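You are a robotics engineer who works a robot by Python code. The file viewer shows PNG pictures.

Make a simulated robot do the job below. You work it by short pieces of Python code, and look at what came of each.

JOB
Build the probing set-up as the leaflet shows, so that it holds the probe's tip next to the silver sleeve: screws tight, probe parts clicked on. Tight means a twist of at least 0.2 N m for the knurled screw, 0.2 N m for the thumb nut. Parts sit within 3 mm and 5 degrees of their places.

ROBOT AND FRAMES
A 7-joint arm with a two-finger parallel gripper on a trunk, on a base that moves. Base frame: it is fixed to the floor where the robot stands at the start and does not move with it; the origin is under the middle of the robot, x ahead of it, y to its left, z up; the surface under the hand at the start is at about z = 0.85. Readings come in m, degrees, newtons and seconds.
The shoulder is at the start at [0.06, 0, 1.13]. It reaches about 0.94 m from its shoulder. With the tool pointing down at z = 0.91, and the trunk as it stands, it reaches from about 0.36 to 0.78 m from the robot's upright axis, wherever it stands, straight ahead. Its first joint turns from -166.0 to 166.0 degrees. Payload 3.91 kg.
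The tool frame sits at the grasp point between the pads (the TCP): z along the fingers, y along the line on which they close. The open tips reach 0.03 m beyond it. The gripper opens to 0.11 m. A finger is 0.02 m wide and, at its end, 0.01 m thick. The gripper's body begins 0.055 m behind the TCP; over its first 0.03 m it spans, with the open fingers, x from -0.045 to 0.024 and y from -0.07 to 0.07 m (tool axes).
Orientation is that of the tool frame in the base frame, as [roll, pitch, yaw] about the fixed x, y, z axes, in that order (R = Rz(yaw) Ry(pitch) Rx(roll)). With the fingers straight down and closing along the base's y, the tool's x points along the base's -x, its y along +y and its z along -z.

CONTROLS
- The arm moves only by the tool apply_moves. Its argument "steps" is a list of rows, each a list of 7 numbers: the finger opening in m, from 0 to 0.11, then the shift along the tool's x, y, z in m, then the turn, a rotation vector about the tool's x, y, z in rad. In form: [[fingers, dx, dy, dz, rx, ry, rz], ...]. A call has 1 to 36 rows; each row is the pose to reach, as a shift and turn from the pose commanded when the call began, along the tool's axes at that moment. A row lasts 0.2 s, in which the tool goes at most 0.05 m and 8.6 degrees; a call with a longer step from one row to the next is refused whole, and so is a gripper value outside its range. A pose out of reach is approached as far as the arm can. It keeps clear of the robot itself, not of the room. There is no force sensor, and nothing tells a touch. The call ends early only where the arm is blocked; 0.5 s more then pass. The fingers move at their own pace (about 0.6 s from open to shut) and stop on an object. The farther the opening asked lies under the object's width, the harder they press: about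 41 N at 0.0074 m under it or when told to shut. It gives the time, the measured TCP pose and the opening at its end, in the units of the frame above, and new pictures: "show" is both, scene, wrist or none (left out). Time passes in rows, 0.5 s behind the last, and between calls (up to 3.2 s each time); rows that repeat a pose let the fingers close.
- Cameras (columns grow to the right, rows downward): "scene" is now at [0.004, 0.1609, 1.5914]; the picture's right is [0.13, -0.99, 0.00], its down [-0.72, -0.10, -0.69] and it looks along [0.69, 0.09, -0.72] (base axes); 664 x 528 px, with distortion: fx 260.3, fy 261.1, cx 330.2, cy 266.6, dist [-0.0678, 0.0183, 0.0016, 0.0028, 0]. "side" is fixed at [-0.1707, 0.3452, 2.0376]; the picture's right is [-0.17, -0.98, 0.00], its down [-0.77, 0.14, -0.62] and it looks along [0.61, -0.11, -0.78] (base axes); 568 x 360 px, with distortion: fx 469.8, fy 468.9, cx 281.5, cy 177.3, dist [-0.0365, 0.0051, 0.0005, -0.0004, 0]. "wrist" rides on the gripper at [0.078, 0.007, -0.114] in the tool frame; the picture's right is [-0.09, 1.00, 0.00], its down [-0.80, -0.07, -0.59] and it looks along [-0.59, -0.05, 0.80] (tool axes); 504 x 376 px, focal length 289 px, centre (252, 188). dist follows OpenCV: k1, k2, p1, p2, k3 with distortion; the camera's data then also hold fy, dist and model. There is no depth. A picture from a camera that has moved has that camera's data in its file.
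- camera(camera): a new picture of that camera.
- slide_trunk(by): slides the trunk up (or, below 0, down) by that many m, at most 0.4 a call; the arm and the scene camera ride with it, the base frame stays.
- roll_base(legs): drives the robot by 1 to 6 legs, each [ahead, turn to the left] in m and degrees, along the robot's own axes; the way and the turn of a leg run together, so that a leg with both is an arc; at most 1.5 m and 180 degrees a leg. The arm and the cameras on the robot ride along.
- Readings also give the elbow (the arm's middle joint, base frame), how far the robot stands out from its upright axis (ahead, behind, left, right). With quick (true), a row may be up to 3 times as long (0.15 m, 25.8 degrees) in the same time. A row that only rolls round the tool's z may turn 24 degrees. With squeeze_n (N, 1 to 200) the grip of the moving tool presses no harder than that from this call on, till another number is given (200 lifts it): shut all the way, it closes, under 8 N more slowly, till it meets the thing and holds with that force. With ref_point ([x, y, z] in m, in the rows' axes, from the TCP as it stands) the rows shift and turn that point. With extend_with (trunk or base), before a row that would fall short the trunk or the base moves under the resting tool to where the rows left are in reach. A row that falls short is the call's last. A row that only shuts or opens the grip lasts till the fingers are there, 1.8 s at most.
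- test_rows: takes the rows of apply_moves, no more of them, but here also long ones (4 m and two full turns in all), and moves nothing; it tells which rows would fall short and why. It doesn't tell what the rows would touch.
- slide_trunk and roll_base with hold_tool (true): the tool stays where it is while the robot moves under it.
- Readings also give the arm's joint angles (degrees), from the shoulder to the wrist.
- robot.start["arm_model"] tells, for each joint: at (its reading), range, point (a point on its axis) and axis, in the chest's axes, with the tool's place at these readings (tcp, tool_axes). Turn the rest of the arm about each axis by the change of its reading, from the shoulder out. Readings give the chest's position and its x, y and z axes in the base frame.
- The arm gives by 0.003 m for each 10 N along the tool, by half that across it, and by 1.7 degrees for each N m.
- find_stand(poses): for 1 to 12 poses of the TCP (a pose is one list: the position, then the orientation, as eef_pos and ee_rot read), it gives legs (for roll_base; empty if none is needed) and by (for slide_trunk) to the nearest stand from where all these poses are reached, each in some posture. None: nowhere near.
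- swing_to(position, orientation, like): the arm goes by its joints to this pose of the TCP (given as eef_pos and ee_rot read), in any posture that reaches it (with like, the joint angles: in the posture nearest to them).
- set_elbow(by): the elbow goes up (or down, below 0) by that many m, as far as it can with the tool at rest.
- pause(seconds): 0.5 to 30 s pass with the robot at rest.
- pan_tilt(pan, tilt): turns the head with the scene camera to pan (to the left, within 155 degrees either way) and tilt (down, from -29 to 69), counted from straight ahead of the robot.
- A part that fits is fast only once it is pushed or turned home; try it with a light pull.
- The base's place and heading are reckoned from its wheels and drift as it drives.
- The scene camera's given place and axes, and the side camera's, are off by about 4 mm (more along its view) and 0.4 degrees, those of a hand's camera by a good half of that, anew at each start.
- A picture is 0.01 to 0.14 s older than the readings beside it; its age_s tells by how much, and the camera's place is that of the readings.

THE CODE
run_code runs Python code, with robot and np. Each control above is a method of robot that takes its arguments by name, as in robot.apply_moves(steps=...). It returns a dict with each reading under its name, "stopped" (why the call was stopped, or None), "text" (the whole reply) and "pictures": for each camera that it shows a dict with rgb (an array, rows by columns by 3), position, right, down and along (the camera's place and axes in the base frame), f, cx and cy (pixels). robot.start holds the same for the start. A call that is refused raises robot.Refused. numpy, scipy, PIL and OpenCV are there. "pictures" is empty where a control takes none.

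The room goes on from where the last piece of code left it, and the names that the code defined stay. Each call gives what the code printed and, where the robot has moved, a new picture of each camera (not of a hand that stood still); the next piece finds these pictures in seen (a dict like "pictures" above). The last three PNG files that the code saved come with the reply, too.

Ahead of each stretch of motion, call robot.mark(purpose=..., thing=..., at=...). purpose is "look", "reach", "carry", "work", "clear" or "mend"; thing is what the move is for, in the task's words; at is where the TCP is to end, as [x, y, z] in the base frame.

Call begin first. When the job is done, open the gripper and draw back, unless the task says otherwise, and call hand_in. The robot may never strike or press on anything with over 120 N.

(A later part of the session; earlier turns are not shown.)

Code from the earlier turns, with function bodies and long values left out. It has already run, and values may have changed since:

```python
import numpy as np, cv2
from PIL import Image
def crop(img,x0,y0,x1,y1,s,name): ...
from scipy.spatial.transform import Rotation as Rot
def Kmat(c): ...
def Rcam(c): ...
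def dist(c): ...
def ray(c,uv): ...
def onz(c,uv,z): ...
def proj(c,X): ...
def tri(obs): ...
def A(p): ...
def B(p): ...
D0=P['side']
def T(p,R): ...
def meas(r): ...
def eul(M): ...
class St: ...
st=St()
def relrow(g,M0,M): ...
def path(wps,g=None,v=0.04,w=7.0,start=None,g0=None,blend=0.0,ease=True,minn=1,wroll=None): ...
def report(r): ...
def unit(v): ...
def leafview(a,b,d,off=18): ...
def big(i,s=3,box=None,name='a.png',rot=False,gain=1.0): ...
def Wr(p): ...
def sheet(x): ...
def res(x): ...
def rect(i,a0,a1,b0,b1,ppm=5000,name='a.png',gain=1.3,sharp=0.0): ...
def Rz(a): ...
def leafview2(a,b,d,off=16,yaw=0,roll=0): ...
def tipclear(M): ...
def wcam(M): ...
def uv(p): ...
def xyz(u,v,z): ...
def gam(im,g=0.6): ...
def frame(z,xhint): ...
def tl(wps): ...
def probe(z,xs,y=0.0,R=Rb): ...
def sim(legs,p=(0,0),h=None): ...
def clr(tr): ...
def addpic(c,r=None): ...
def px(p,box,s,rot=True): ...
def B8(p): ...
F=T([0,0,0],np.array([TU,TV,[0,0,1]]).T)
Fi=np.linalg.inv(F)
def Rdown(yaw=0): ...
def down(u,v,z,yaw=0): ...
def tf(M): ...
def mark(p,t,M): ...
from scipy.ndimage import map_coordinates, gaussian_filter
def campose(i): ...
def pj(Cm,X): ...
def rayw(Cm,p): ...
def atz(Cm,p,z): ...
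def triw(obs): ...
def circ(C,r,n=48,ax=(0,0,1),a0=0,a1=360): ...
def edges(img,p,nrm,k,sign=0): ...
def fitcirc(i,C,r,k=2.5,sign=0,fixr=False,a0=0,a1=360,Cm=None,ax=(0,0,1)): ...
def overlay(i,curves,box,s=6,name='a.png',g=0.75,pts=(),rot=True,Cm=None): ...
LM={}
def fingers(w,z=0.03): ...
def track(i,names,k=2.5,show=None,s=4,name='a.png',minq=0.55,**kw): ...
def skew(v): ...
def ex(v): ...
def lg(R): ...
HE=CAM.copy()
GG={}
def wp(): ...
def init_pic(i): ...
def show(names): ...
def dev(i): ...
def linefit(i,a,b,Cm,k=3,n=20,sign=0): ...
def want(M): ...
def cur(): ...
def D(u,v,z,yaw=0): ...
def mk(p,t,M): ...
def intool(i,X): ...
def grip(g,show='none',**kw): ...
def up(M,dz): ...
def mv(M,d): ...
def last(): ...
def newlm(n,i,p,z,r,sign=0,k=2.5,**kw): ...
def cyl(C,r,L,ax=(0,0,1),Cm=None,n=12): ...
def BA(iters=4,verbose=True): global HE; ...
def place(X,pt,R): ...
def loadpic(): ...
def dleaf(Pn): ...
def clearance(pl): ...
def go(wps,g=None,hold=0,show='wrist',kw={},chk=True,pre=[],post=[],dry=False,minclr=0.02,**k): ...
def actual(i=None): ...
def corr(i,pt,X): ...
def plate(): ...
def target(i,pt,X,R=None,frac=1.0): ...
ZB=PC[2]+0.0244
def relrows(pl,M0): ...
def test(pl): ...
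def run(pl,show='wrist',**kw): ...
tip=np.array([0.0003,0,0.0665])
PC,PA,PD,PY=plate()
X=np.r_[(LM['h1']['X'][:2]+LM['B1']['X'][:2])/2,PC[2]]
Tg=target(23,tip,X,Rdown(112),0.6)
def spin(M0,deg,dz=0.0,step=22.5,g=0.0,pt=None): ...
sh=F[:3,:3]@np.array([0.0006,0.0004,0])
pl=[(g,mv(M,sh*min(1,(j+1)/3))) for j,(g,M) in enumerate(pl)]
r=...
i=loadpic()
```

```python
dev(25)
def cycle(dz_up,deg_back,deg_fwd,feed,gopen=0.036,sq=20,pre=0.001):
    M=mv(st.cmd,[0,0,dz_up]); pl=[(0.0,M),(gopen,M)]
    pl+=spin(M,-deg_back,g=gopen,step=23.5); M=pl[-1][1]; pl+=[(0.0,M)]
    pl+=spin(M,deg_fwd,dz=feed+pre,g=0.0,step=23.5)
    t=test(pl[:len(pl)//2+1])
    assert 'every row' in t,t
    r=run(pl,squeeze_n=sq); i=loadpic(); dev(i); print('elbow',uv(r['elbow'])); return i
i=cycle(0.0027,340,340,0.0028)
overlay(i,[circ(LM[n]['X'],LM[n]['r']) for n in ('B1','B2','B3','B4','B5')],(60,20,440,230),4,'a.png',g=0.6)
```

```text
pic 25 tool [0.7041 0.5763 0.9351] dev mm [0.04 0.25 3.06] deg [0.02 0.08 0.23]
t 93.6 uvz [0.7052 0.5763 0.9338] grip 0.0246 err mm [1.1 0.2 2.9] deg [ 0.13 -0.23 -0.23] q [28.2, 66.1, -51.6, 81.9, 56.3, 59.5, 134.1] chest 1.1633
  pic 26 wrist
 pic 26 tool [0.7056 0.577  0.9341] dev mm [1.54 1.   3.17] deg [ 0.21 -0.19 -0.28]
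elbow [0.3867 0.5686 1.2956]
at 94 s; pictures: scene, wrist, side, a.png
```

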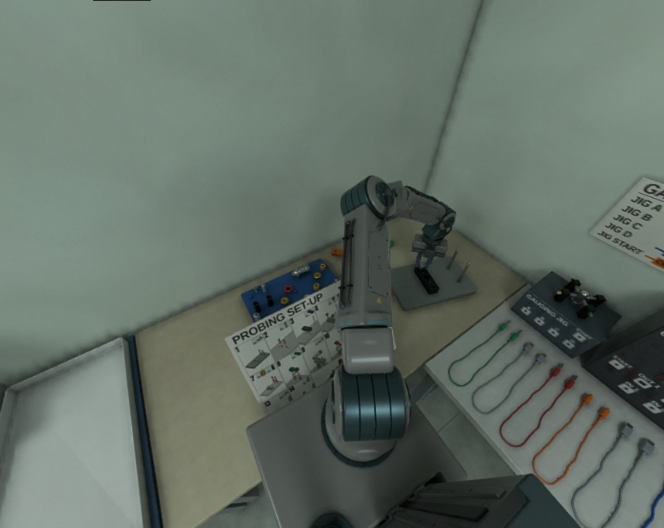

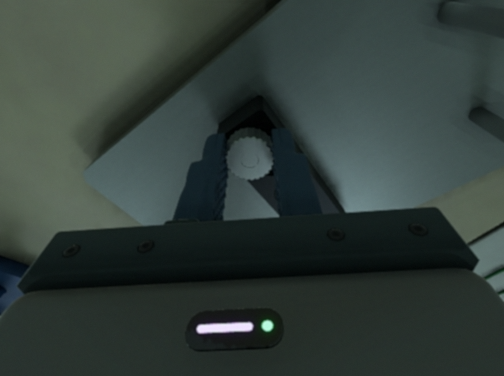

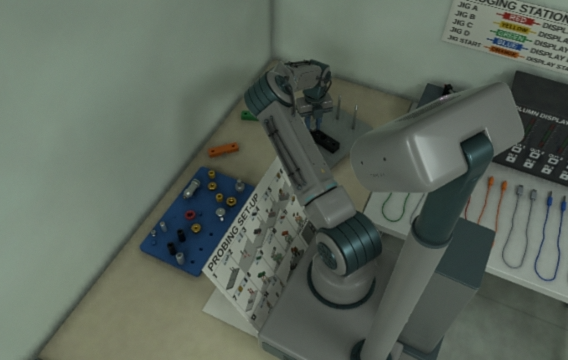

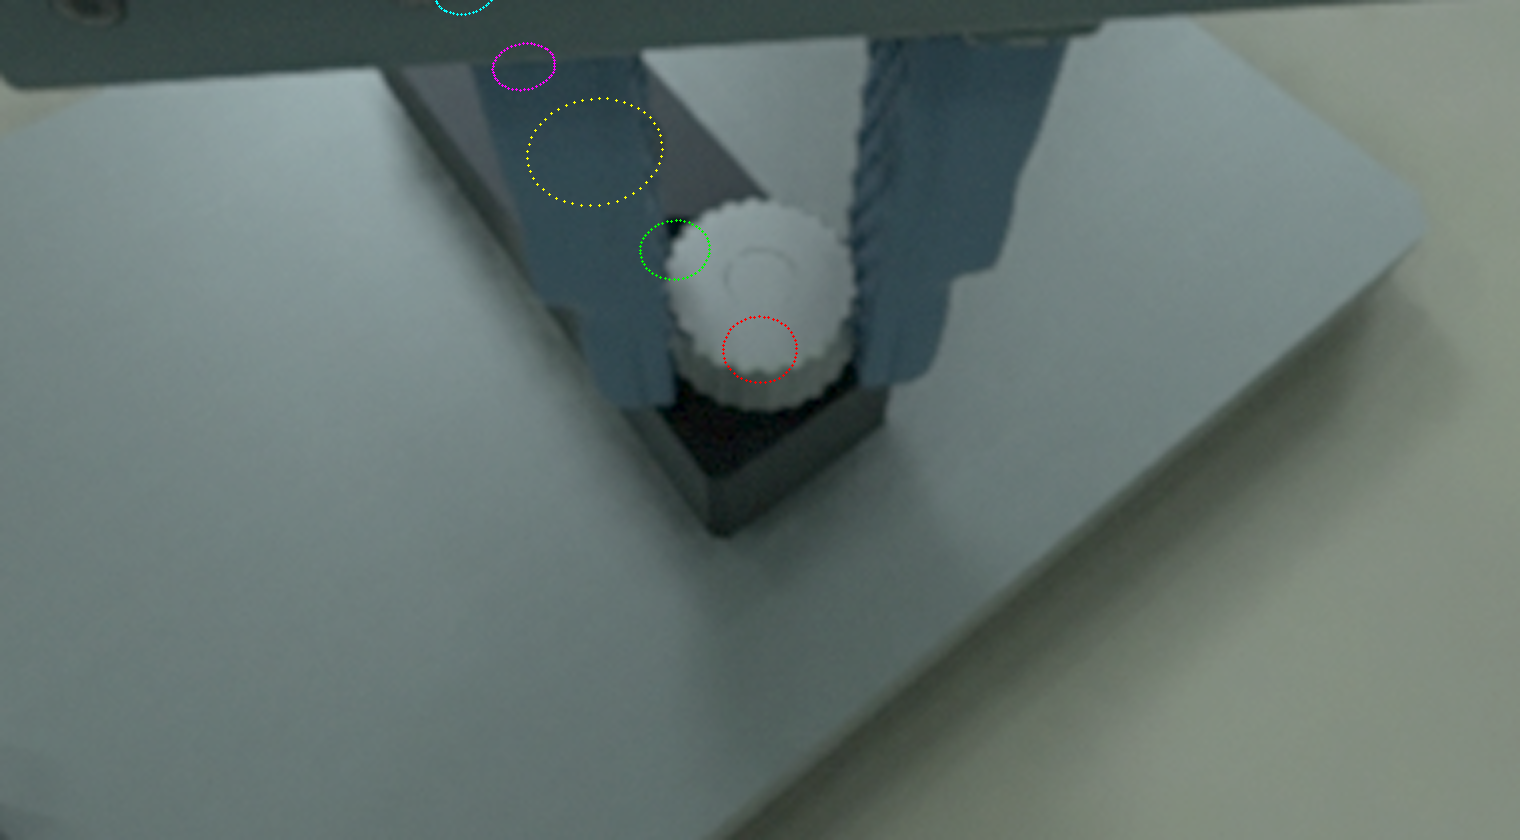

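```python
def shift(i,j,p,h=8,q=None):
    a=cv2.GaussianBlur(st.pics[i]['rgb'].astype(np.float32).mean(2),(0,0),0.8); b=cv2.GaussianBlur(st.pics[j]['rgb'].astype(np.float32).mean(2),(0,0),0.8)
    q=p if q is None else q; S=8; m=6
    def patch(im,c,h): 
        g=np.arange(-h*S,h*S+1)/S; X,Y=np.meshgrid(g+c[0],g+c[1]); return cv2.remap(im,X.astype(np.float32),Y.astype(np.float32),cv2.INTER_CUBIC)
    R_=cv2.matchTemplate(patch(b,q,h+m),patch(a,p,h),cv2.TM_CCOEFF_NORMED); _,v,_,l=cv2.minMaxLoc(R_)
    return np.array(q)+np.array(l)/S-m,v
def headz(i,xy,z0,r=0.0132):
    f=fitcirc(i,np.r_[xy,z0],r,k=3.5); o,d=rayw(campose(i),f['p']); t=(np.array(xy)-o[:2])@d[:2]/(d[:2]@d[:2]); return (o+t*d)[2],f
bxx=(60,20,440,230)
feat={'c1':(px((722,498),bxx,4),ZB),'c2':(px((722,552),bxx,4),PC[2]),'c3':(px((886,438),bxx,4),PC[2]),'c4':(px((1425,240),bxx,4),PC[2]),'c5':((441,9),PC[2]),'c6':((472,112),PC[2])}
def addfeat(i,feat,zs=0.001):
    for n,(p,z) in feat.items(): LM[n]=dict(X=atz(campose(i),p,z),r=0,obs={i:np.array(p)},z=(z,zs),ref=i)
def follow(j,names,h=6,minv=0.8):
    for n in names:
        i=LM[n]['ref']; q,v=shift(i,j,LM[n]['obs'][i],h,pj(campose(j),LM[n]['X'])[0])
        print(n,(q-LM[n]['obs'][i]).round(2),round(v,2),end='; ')
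        if v>minv: LM[n]['obs'][j]=q
    print()
addfeat(25,feat); follow(26,feat); BA(); dev(25); dev(26)
for i in (24,25,26):
    z,f=headz(i,LM['h1']['X'][:2],0.915); print(i,z,f['p'],f['r'],f['q'])
pc=px((762,290),bxx,4); print(shift(25,26,pc,12)[0]-pc)
```

```text
c1 [0.11 4.03] 0.98; c2 [0.21 3.98] 1.0; c3 [0.12 4.36] 1.0; c4 [0.61 5.67] 0.93; c5 [0.78 3.78] 0.93; c6 [1.19 1.98] 1.0; 
BA rms 0.15 worst [(0.6, 'c5', 25), (0.6, 'c5', 26), (0.4, 'pin1', 8), (0.4, 'sleeve', 6)] HE mm [ 1.47  0.67 -1.12] deg [-0.01 -0.05 -0.04] sd [0.29 0.26 0.43]
 pic 25 tool [0.7043 0.576  0.9356] dev mm [ 0.26 -0.05  3.55] deg [0.03 0.1  0.22]
 pic 26 tool [0.7054 0.5772 0.9336] dev mm [1.41 1.16 2.68] deg [ 0.21 -0.2  -0.27]
24 0.9156047681901501 [249.2254 155.676 ] 0.013214902435197481 0.6166666666666667
25 0.9146141681431958 [249.6436 155.956 ] 0.013134781702916256 0.6333333333333333
26 0.9129974414288553 [249.873  159.0983] 0.012993881405881256 0.65
[0.5   2.875]
at 94 s; pictures: none, as the robot has not moved
```

```python
def cycle(Xc,ztop,deg_back=340,deg_fwd=340,pitch=0.0015,gopen=0.036,sq=20,pre=0.0005,zt=0.0205,ztool=None):
    """regrip and one stroke; Xc: xy to command, ztop: present top of the head"""
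    M=cur(); M0=M.copy(); M0[2,3]=ztop+zt if ztool is None else ztool
    M1=M0.copy(); M1[:2,3]=Xc; M1[2,3]=ztop+zt
    pl=[(0.0,want(M0)),(gopen,want(M0))]
    sp=spin(want(M0),-deg_back,g=gopen,step=23.5); d=want(M1)[:3,3]-want(M0)[:3,3]
    pl+=[(g,mv(M_,d*(j+1)/len(sp))) for j,(g,M_) in enumerate(sp)]; M=pl[-1][1]; pl+=[(0.0,M)]
    t=test(pl); assert 'every row' in t,t
    pl+=spin(M,deg_fwd,dz=pitch*deg_fwd/360+pre,g=0.0,step=23.5)
    r=run(pl,squeeze_n=sq); return loadpic()
zt=0.9130; Xc=LM['h1']['X'][:2]-[0.0003,0.0003]
for k in range(3):
    i=cycle(Xc,zt,ztool=actual()[2,3]); follow(i,feat); BA(verbose=False); dev(i)
    z,f=headz(i,LM['h1']['X'][:2],zt-0.0014); print('head top',round(z,4),'advance mm',round((zt-z)*1000,2),f['p'],f['q']); adv=zt-z; zt=z
    if adv<0.0007: break
big(i,4,(130,70,370,230),rot=True,gain=1.4)
```

```text
t 102.2 uvz [0.7043 0.5763 0.9311] grip 0.0246 err mm [ 0.8  0.7 -0.5] deg [ 0.06 -0.3  -0.03] q [28.2, 65.9, -51.4, 82.2, 56.0, 59.2, 133.8] chest 1.1637
  pic 27 wrist
c1 [0.36 3.02] 0.98; c2 [0.28 2.76] 1.0; c3 [-0.41  3.22] 1.0; c4 [-1.43  4.28] 0.89; c5 [2.42 1.53] 0.96; c6 [2.33 1.96] 1.0; 
 pic 27 tool [0.7042 0.5765 0.9319] dev mm [0.67 0.96 0.34] deg [ 0.13 -0.25 -0.01]
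head top 0.9114 advance mm 1.61 [249.571  156.9348] 0.6166666666666667
t 110.5 uvz [0.7023 0.5761 0.9297] grip 0.0246 err mm [-1.2  0.6 -0.3] deg [ 0.07 -0.01 -0.13] q [28.0, 66.3, -52.1, 82.1, 56.7, 59.8, 133.6] chest 1.1618
  pic 28 wrist
c1 [0.15 3.2 ] 0.99; c2 [0.13 2.8 ] 1.0; c3 [-0.67  3.74] 1.0; c4 [-2.47  5.07] 0.92; c5 [4.41 0.18] 0.99; c6 [4.71 2.3 ] 1.0; 
 pic 28 tool [0.7038 0.5763 0.9303] dev mm [0.27 0.68 0.37] deg [ 0.14 -0.   -0.1 ]
head top 0.9104 advance mm 1.02 [249.4556 156.5658] 0.6
t 118.8 uvz [0.7038 0.5759 0.9303] grip 0.0245 err mm [0.3 0.3 1.3] deg [ 0.07 -0.01  0.37] q [27.8, 66.9, -52.7, 81.8, 57.3, 60.3, 133.1] chest 1.1637
  pic 29 wrist
c1 [0.31 4.15] 0.99; c2 [0.35 3.65] 1.0; c3 [-0.65  4.29] 1.0; c4 [0.51 0.31] 0.88; c5 [5.83 3.56] 0.92; c6 [4.64 4.16] 1.0; 
 pic 29 tool [0.704  0.5765 0.9299] dev mm [0.44 0.96 0.99] deg [0.09 0.07 0.3 ]
head top 0.9104 advance mm 0.01 [249.6065 157.3835] 0.6
at 119 s; pictures: scene, wrist, side, a.png
```

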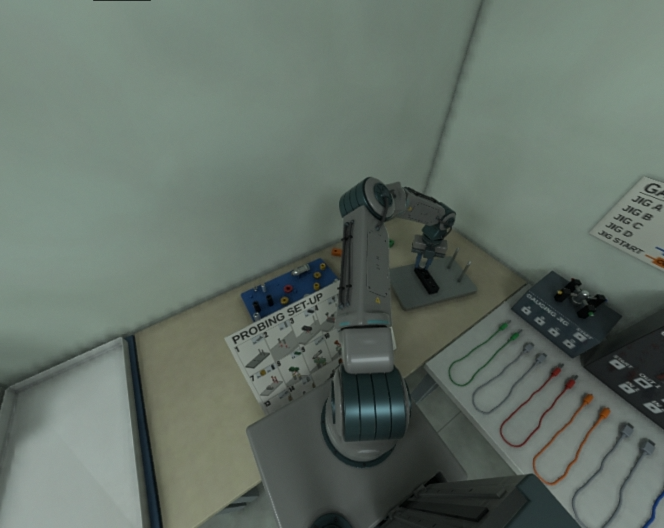

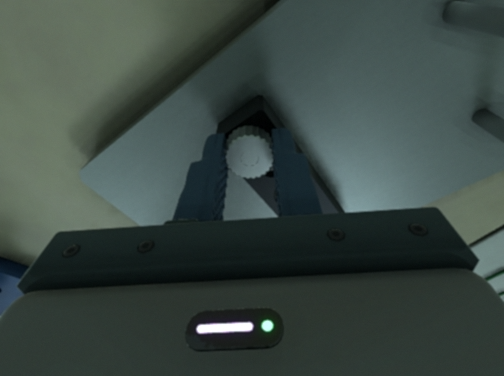

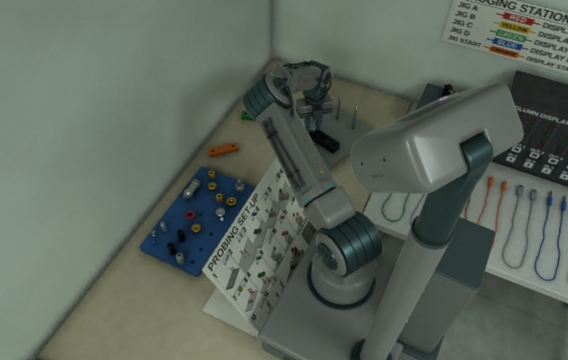

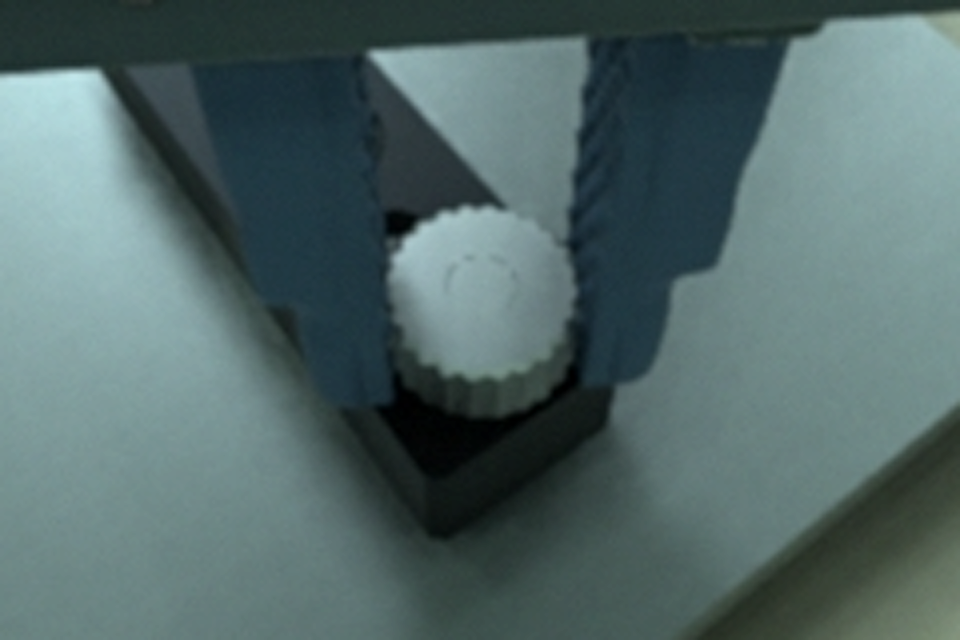

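```python
def panel(ids,box,s,name='a.png',g=0.6,cols=None):
    ims=[cv2.resize(gam(st.pics[i]['rgb'],g)[box[1]:box[3],box[0]:box[2]],None,fx=s,fy=s,interpolation=cv2.INTER_CUBIC)[::-1,::-1] for i in ids]
    Image.fromarray(np.hstack(ims)).save(name)
panel([26,27,28,29],(215,90,285,190),6)
for i in (25,26,27,28,29):
    M=st.pics[i]['tool']; ang=np.degrees(np.arctan2(M[1,0],M[0,0]))
    f=fitcirc(i,np.r_[LM['h1']['X'][:2],0.899],0.013,k=4,a0=ang-45,a1=ang+45,fixr=True,sign=-1)
    o,d=rayw(campose(i),f['p']); xy=LM['h1']['X'][:2]; t=(xy-o[:2])@d[:2]/(d[:2]@d[:2])
    c1=shift(25,i,LM['c1']['obs'][25],6,LM['c1']['obs'][i])[0]; c2=shift(25,i,LM['c2']['obs'][25],6,LM['c2']['obs'][i])[0]
    print(i,'bottom rim z',round((o+t*d)[2],4),'rim px',f['p'].round(2),'minus corner',round(f['p'][1]-c1[1],2),round(f['p'][1]-c2[1],2),f['q'])
a=cv2.resize(D0['rgb'][90:190,275:385],None,fx=7,fy=7,interpolation=cv2.INTER_CUBIC); b=cv2.resize(seen['side']['rgb'][90:190,275:385],None,fx=7,fy=7,interpolation=cv2.INTER_CUBIC)
Image.fromarray(gam(np.hstack([a,b]),0.8)).save('b.png')
panel([25,28,29],(0,0,504,230),1,'c.png')
```

```text
25 bottom rim z 0.9019 rim px [248.73 144.36] minus corner 39.48 52.98 1.0
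26 bottom rim z 0.9006 rim px [249.02 147.72] minus corner 38.82 52.36 0.9833333333333333
27 bottom rim z 0.8992 rim px [248.74 145.7 ] minus corner 37.81 51.57 1.0
28 bottom rim z 0.8983 rim px [248.59 145.59] minus corner 37.51 51.42 1.0
29 bottom rim z 0.898 rim px [248.66 146.3 ] minus corner 37.28 51.28 0.9666666666666667
at 119 s; pictures: a.png, b.png, c.png
```

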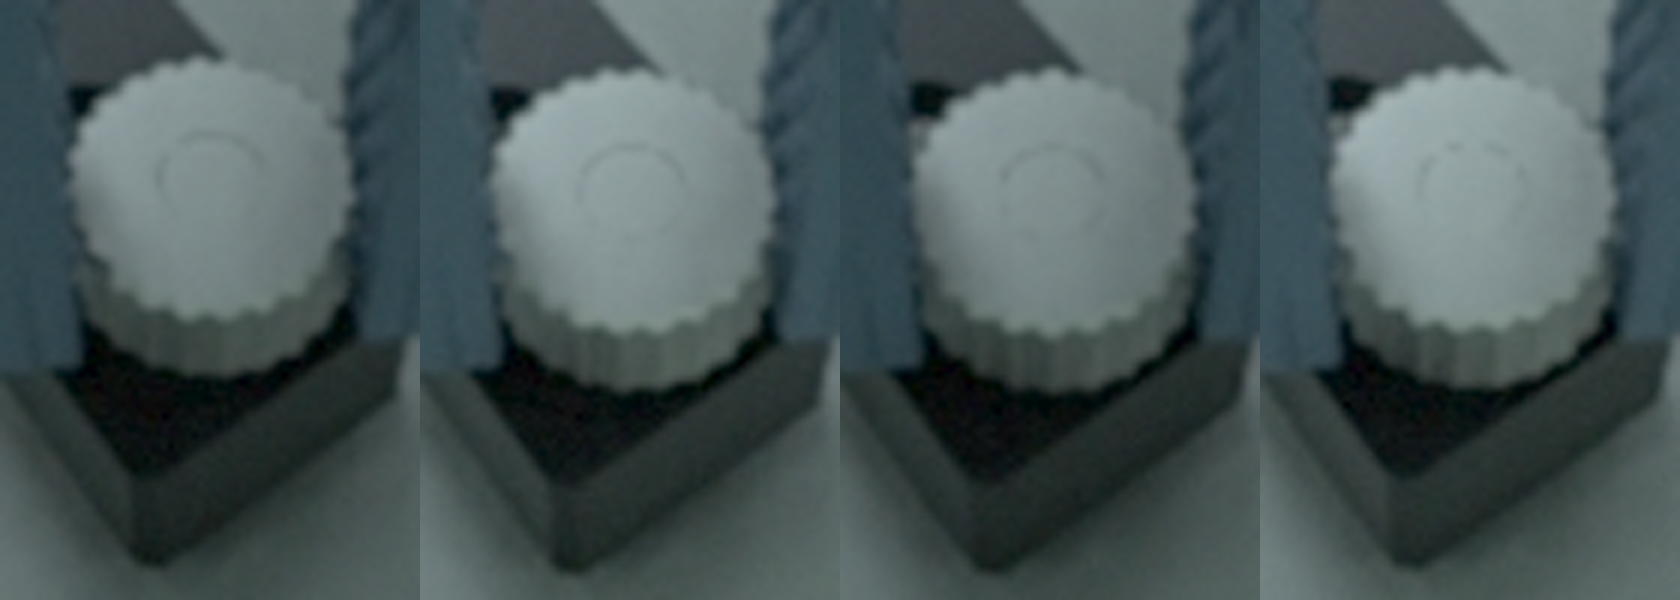

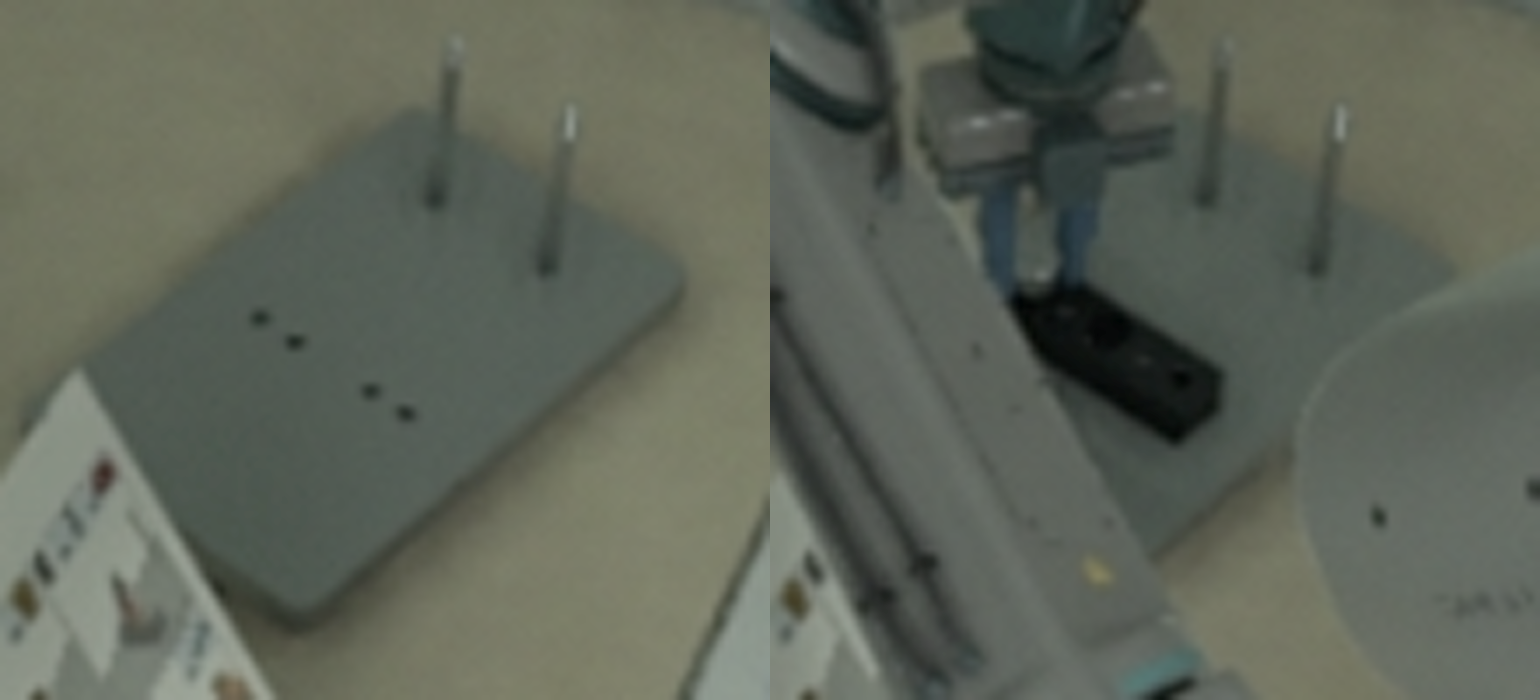

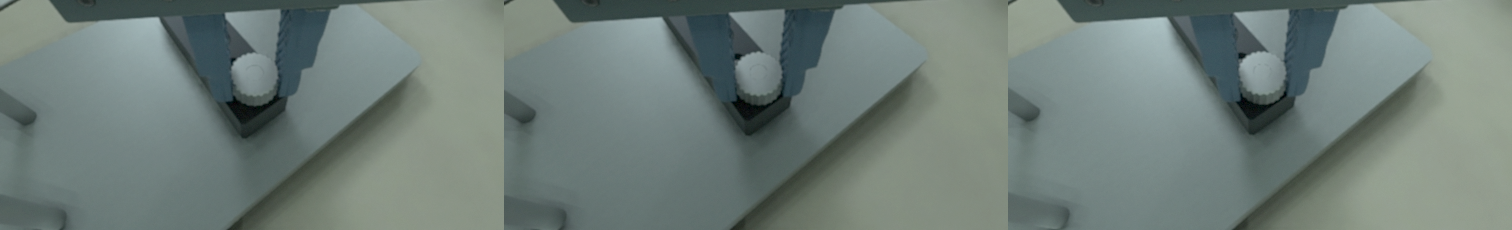

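```python
def poly(pts,n=25): return np.vstack([np.linspace(a,b,n) for a,b in zip(pts,pts[1:]+pts[:1])])
def blockout(z,hl=0.060,hw=0.0185):
    c=np.r_[PC[:2],z]; return poly([c+a*hl*PD+b*hw*PA for a,b in ((1,1),(1,-1),(-1,-1),(-1,1))],60)
PC,PA,PD,PY=plate(); xy=LM['h1']['X'][:2]
overlay(29,[blockout(PC[2]+0.0245),blockout(PC[2]+0.0005),circ(np.r_[xy,0.9104],0.0133,60),circ(np.r_[xy,0.8948],0.0133,60)],(200,85,300,195),11,'a.png',g=0.5)
X=LM['screw1']['X']
overlay(15,[circ(X,0.0133,60),circ(X-[0,0,0.012],0.0133,60),circ(X-[0,0,0.014],0.0133,60),circ(np.r_[X[:2],0.8635],0.005)],(105,130,185,215),12,'b.png',g=0.5)
rect(3,-0.035,0.02,-0.125,-0.08,22000,sharp=0.8,name='c.png')
```

```text
at 119 s; pictures: a.png, b.png, c.png
```

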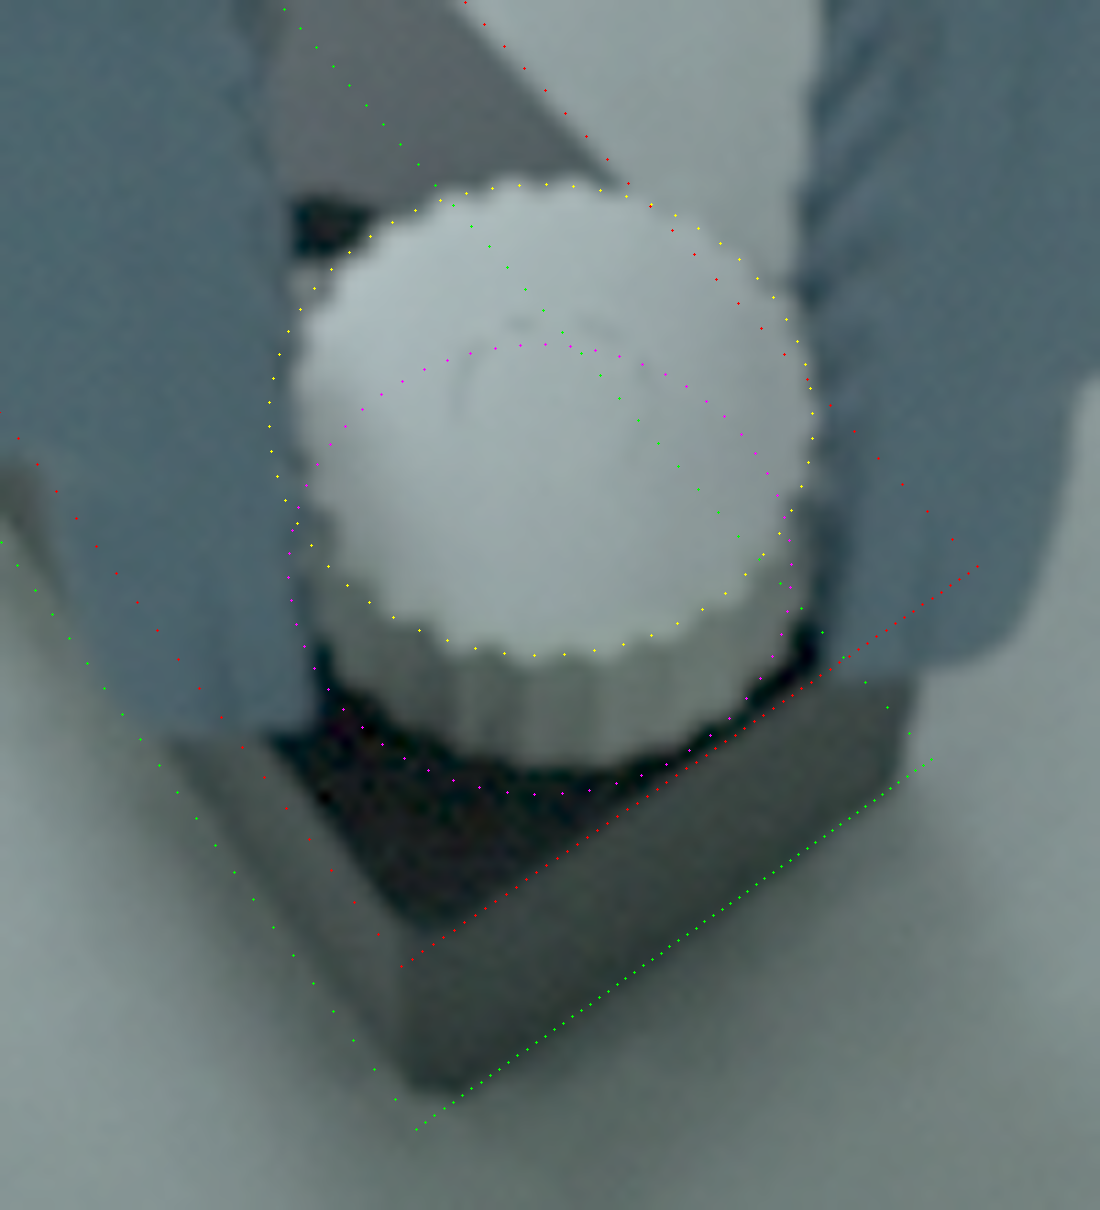

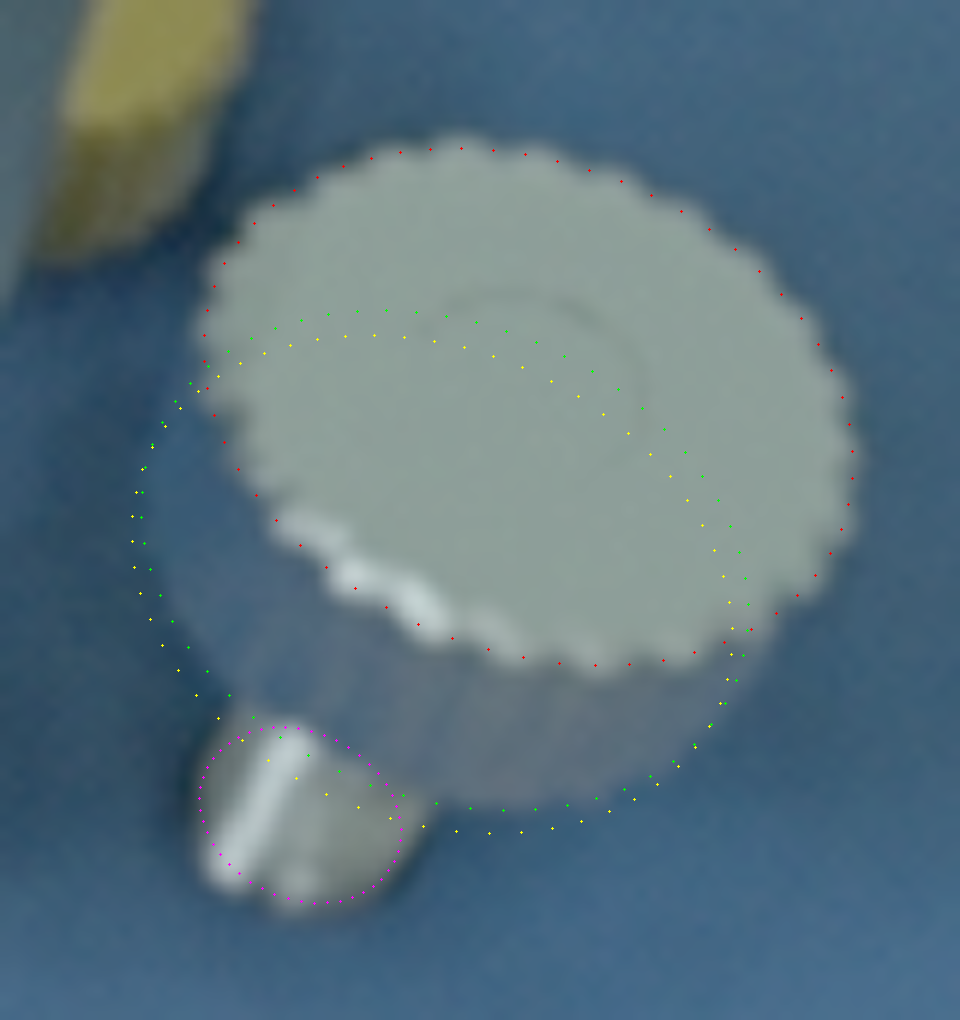

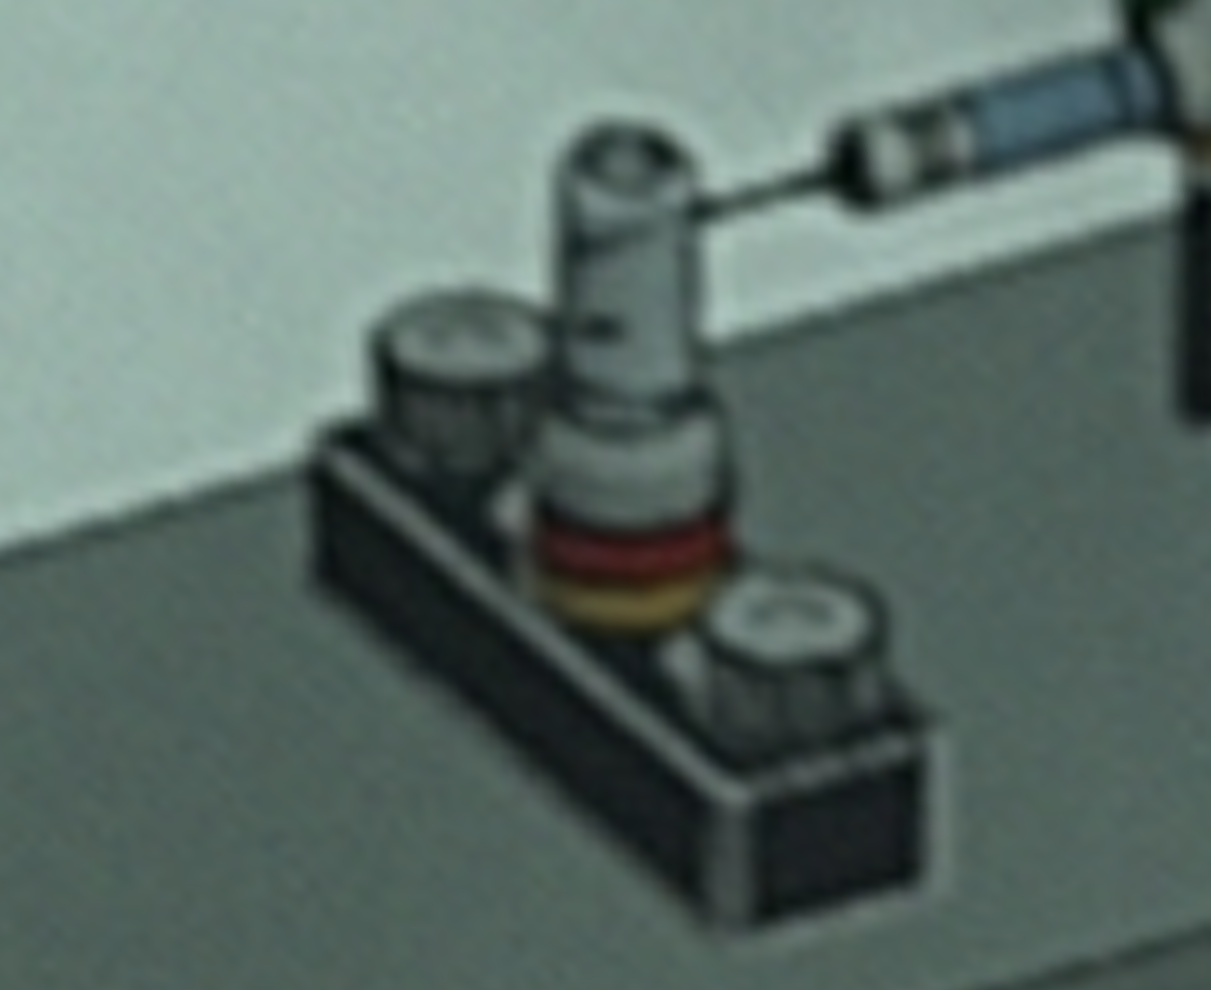

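```python
M=mv(st.cmd,[0,0,0.0006])
pl=[(0.0,M)]+spin(M,18,step=6)
print(test(pl))
r=run(pl,squeeze_n=40); i=loadpic(); dev(i); print('elbow',uv(r['elbow']))
panel([29,i],(150,60,350,210),4)
```

```text
every row is in reach
t 120.2 uvz [0.7034 0.5757 0.9303] grip 0.0244 err mm [-0.2  0.1  0.7] deg [0.12 0.12 0.17] q [26.9, 68.0, -54.8, 82.1, 59.6, 61.5, 149.8] chest 1.1637
  pic 30 wrist
 pic 30 tool [0.7036 0.5754 0.9302] dev mm [ 0.12 -0.17  0.69] deg [0.21 0.09 0.27]
elbow [0.3843 0.5751 1.2869]
at 120 s; pictures: scene, wrist, side, a.png
```

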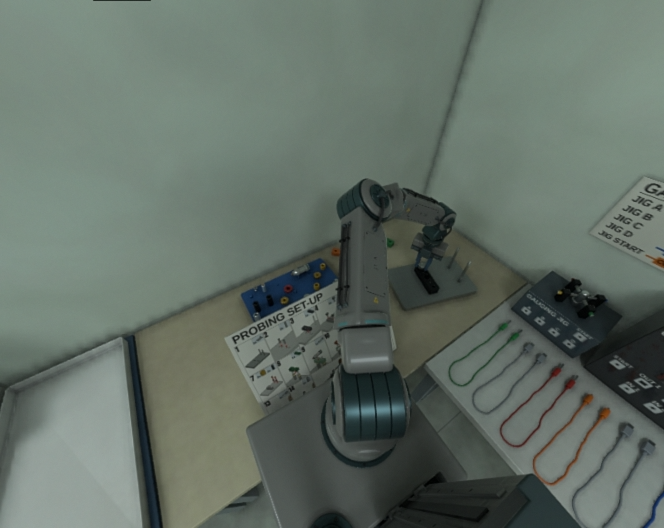

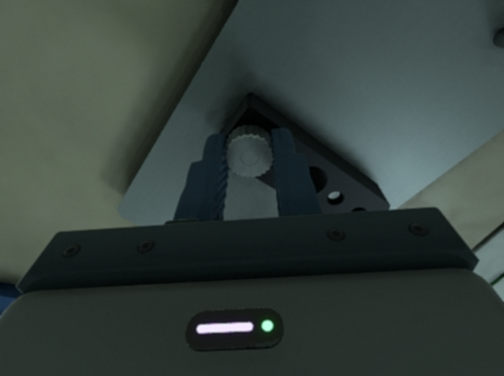

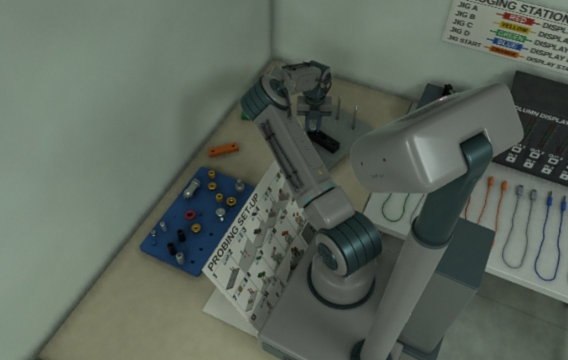

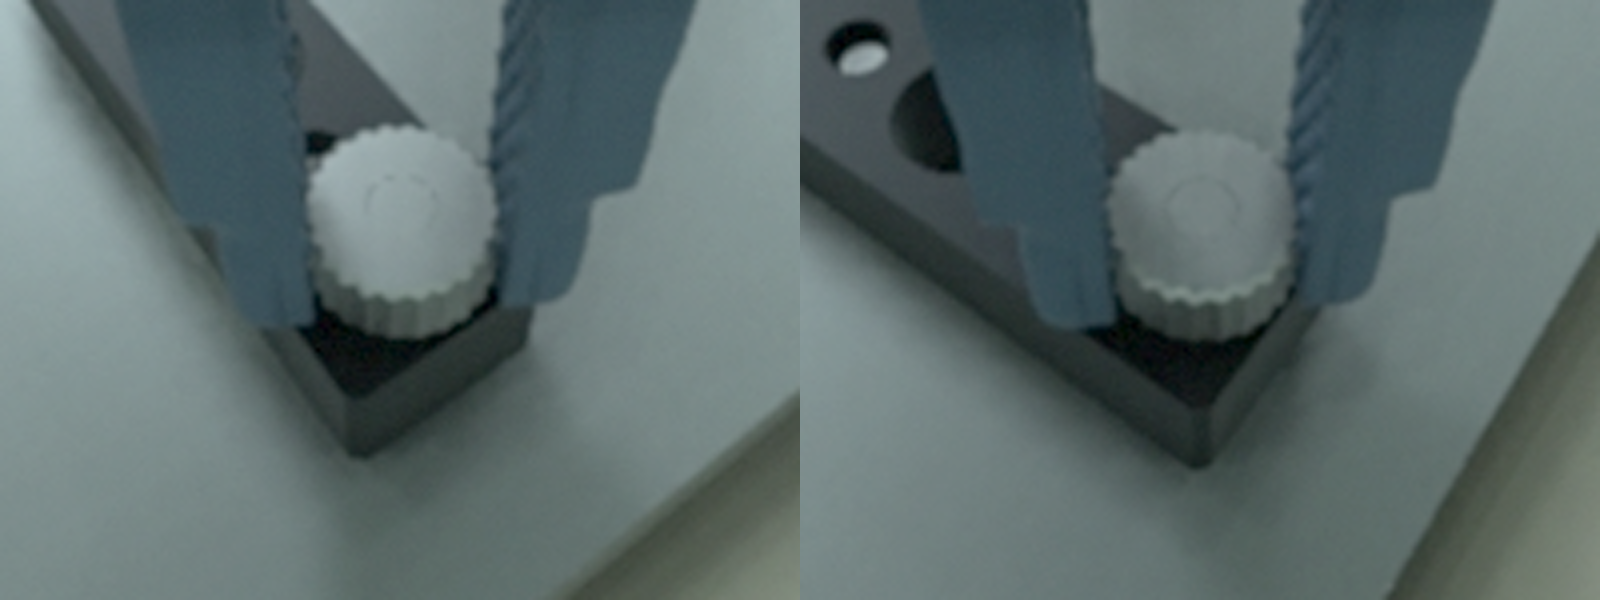

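```python
def knurl(i,C,r0,N=None,Cm=None,dr=0.0):
    Cm=HE if Cm is None else Cm
    img=st.pics[i]['rgb'].astype(float).mean(2)
    f=fitcirc(i,C,r0,k=3,Cm=Cm); C=f['C']
    a=np.radians(np.arange(0,360,1.0)); out=[]
    P_=np.array(C)+(f['r']+dr)*np.c_[np.cos(a),np.sin(a),0*a]; p=pj(Cm,P_)
    I=map_coordinates(img,[p[:,1],p[:,0]],order=3); I=I-gaussian_filter(I,8,mode='wrap')
    w=(np.abs(np.cos(a))>0.5)*1.0
    sp={n:(I*w*np.exp(-1j*n*a)).sum()/w.sum() for n in range(16,36)}
    best=max(sp,key=lambda n:abs(sp[n])); n=N or best
    near=(I*w*(np.cos(a)>0)*np.exp(-1j*n*a)).sum(); far=(I*w*(np.cos(a)<0)*np.exp(-1j*n*a)).sum()
    ph=lambda z: round(float(np.degrees(-np.angle(z))/n%(360/n)),1)
    return best,round(abs(sp[n]),1),ph(sp[n]),ph(near),ph(far)
for i in range(23,31): print(i,knurl(i,[0,0,0.020],0.0132,24))
panel([29,30],(215,115,285,190),11,g=0.8)
```

```text
23 (23, np.float64(1.9), 4.7, 4.3, 7.8)
24 (24, np.float64(2.8), 4.8, 4.0, 6.3)
25 (26, np.float64(2.9), 5.2, 3.0, 7.0)
26 (26, np.float64(3.0), 14.8, 12.8, 1.4)
27 (24, np.float64(3.7), 10.1, 8.1, 11.6)
28 (24, np.float64(3.9), 5.7, 4.2, 7.0)
29 (24, np.float64(4.5), 10.4, 8.8, 11.7)
30 (24, np.float64(3.8), 9.3, 8.9, 10.2)
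at 120 s; pictures: a.png
```

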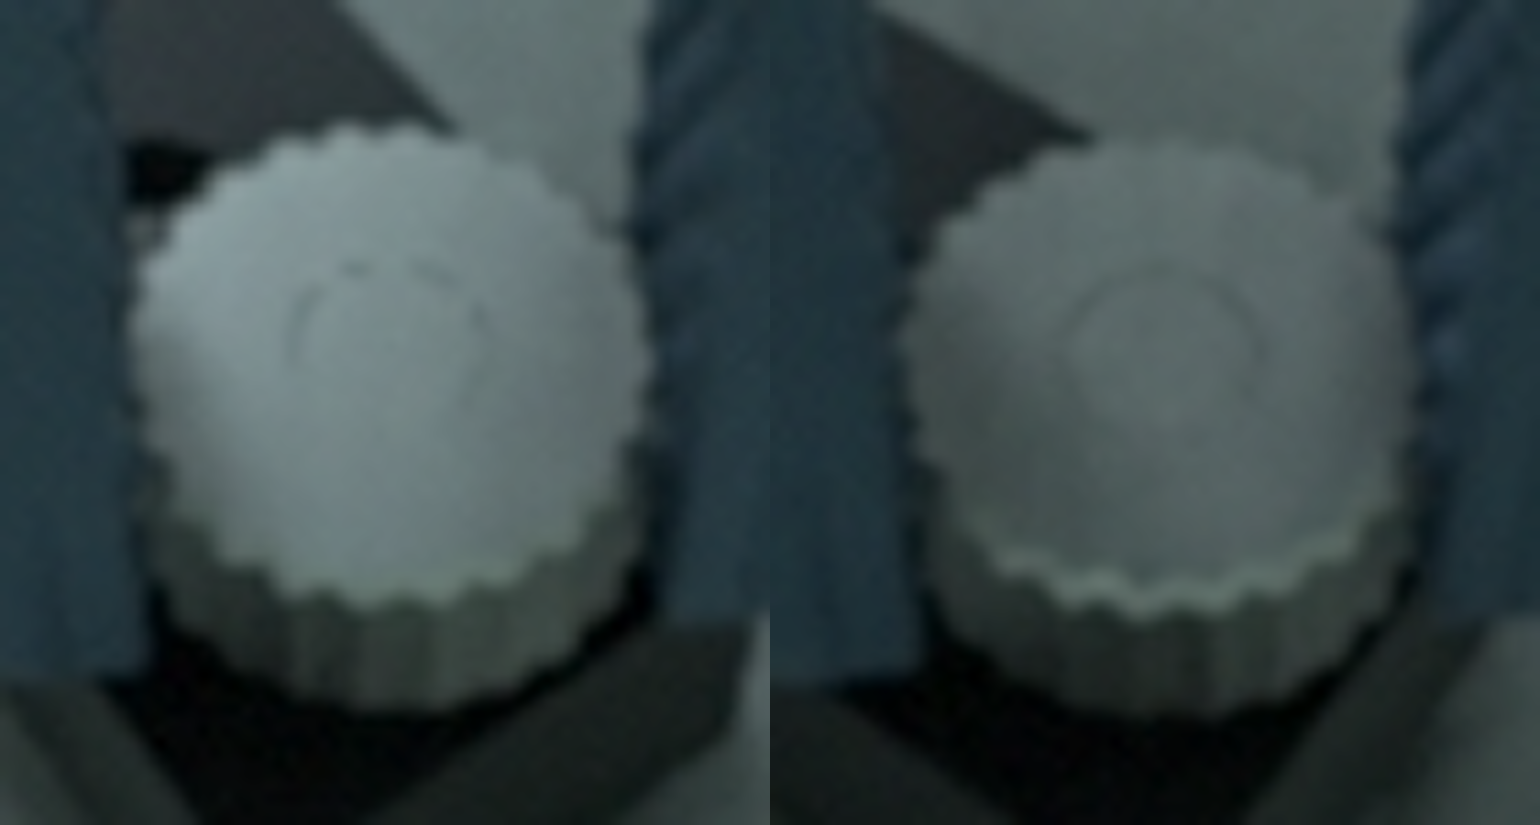

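```python
pl=spin(st.cmd,7,step=7); print(test(pl))
r=run(pl,squeeze_n=40); i=loadpic(); dev(i); print(knurl(i,[0,0,0.020],0.0132,24))
panel([30,i],(215,115,285,190),11,g=0.8)
```

```text
every row is in reach
t 120.8 uvz [0.7034 0.5757 0.9303] grip 0.0244 err mm [-0.1  0.2  0.7] deg [0.17 0.02 0.97] q [26.5, 68.4, -55.5, 82.1, 60.4, 62.0, 156.1] chest 1.1637
  pic 31 wrist
 pic 31 tool [0.7032 0.5763 0.9305] dev mm [-0.38  0.74  0.92] deg [0.19 0.07 0.86]
(24, np.float64(3.7), 2.6, 2.2, 4.0)
at 121 s; pictures: scene, wrist, side, a.png
```

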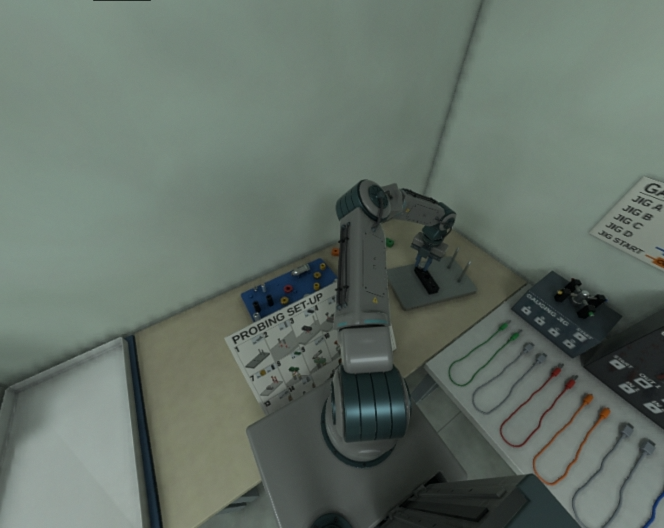

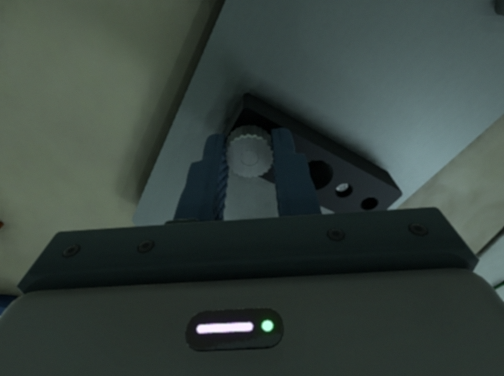

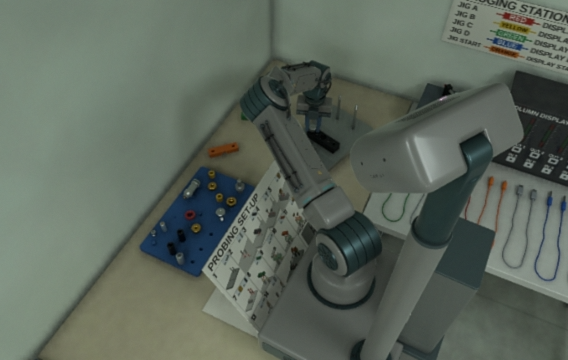

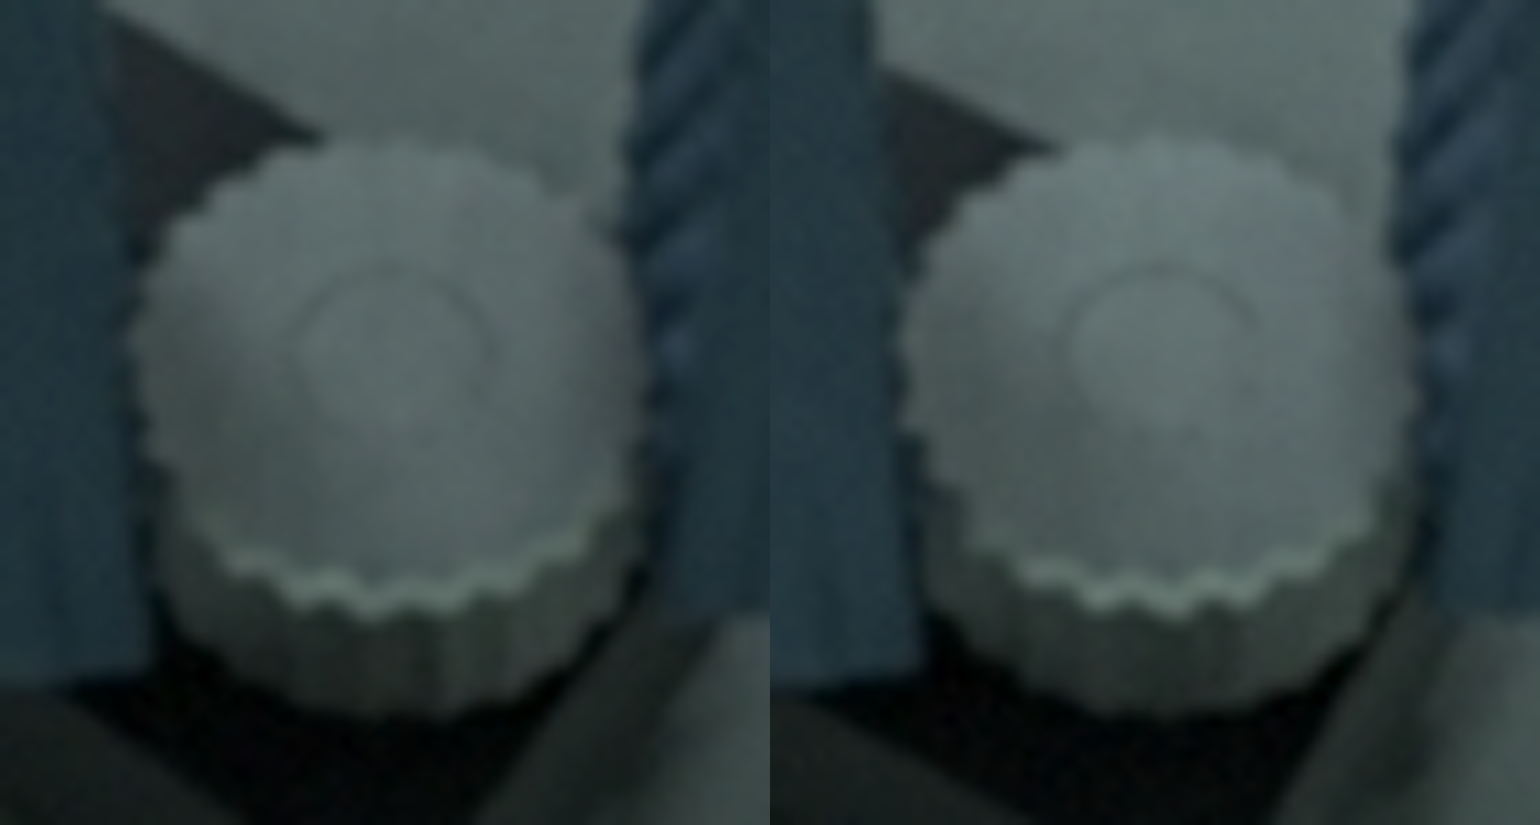

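```python
track(31,['B5','B3'])
for n in list(feat): LM.pop(n)
BA(); dev(31)
def yawof(M): return np.degrees(np.arctan2(M[1,0],M[0,0]))+90
M=cur(); y0=yawof(M); y0=y0-360 if y0>0 else y0; print(y0)
mk('clear','knurled screw',up(M,0.04))
go([],pre=[(0.04,M)],show='none',kw=dict(squeeze_n=200))
X=LM['screw2']['X']; Gp=D(X[0],X[1],X[2]+0.0195); x,y,z=M[:3,3]
mk('reach','knurled screw',Gp)
r=go([D(x,y,z+0.025,y0+20),D(x-0.02,y+0.01,z+0.075,y0+130),D(0.49,0.70,1.0,-25),up(Gp,0.07),up(Gp,0.02),Gp],g=0.04,v=[0.02,0.04,0.045,0.045,0.03,0.012],w=20,blend=2)
i=last(); track(i,['screw2','bush','t2','nut1'],show=(50,70,450,230),s=4); BA(); dev(i); print(intool(i,LM['screw2']['X']))
```

```text
B5 d [-0.58  1.71] r 5.48 q 1.0 
B3 d [-0.44  1.9 ] r 11.26 q 0.67 
BA rms 0.12 worst [(0.4, 'pin1', 8), (0.4, 'sleeve', 6), (0.4, 'pin1', 9), (0.3, 'h1', 11)] HE mm [ 1.53  0.69 -1.16] deg [-0.01 -0.06 -0.05] sd [0.29 0.26 0.43]
 pic 31 tool [0.704  0.5763 0.93  ] dev mm [0.49 0.67 0.47] deg [0.2  0.06 0.86]
-252.9856700593328
1 rows, clearance (0.21, 0.25)
t 121.3 uvz [0.7036 0.5759 0.9301] grip 0.0403 err mm [0.1 0.3 0.5] deg [ 0.2   0.24 -0.13] q [26.5, 68.5, -55.6, 82.0, 60.5, 62.1, 157.0] chest 1.1637
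22 rows, clearance (0.031, 0.134)
Traceback (most recent call last):
  File "code61", line 11, in <module>
    r=go([D(x,y,z+0.025,y0+20),D(x-0.02,y+0.01,z+0.075,y0+130),D(0.49,0.70,1.0,-25),up(Gp,0.07),up(Gp,0.02),Gp],g=0.04,v=[0.02,0.04,0.045,0.045,0.03,0.012],w=20,blend=2)
  File "code39", line 23, in go
    return run(pl,show=show,**kw)
  File "code50", line 19, in run
    r=robot.apply_moves(steps=rows,show=show if lastc else 'none',**kw)
Refused: row 2 steps farther than a row can; nothing moved
at 121 s; pictures: scene, wrist, side
```

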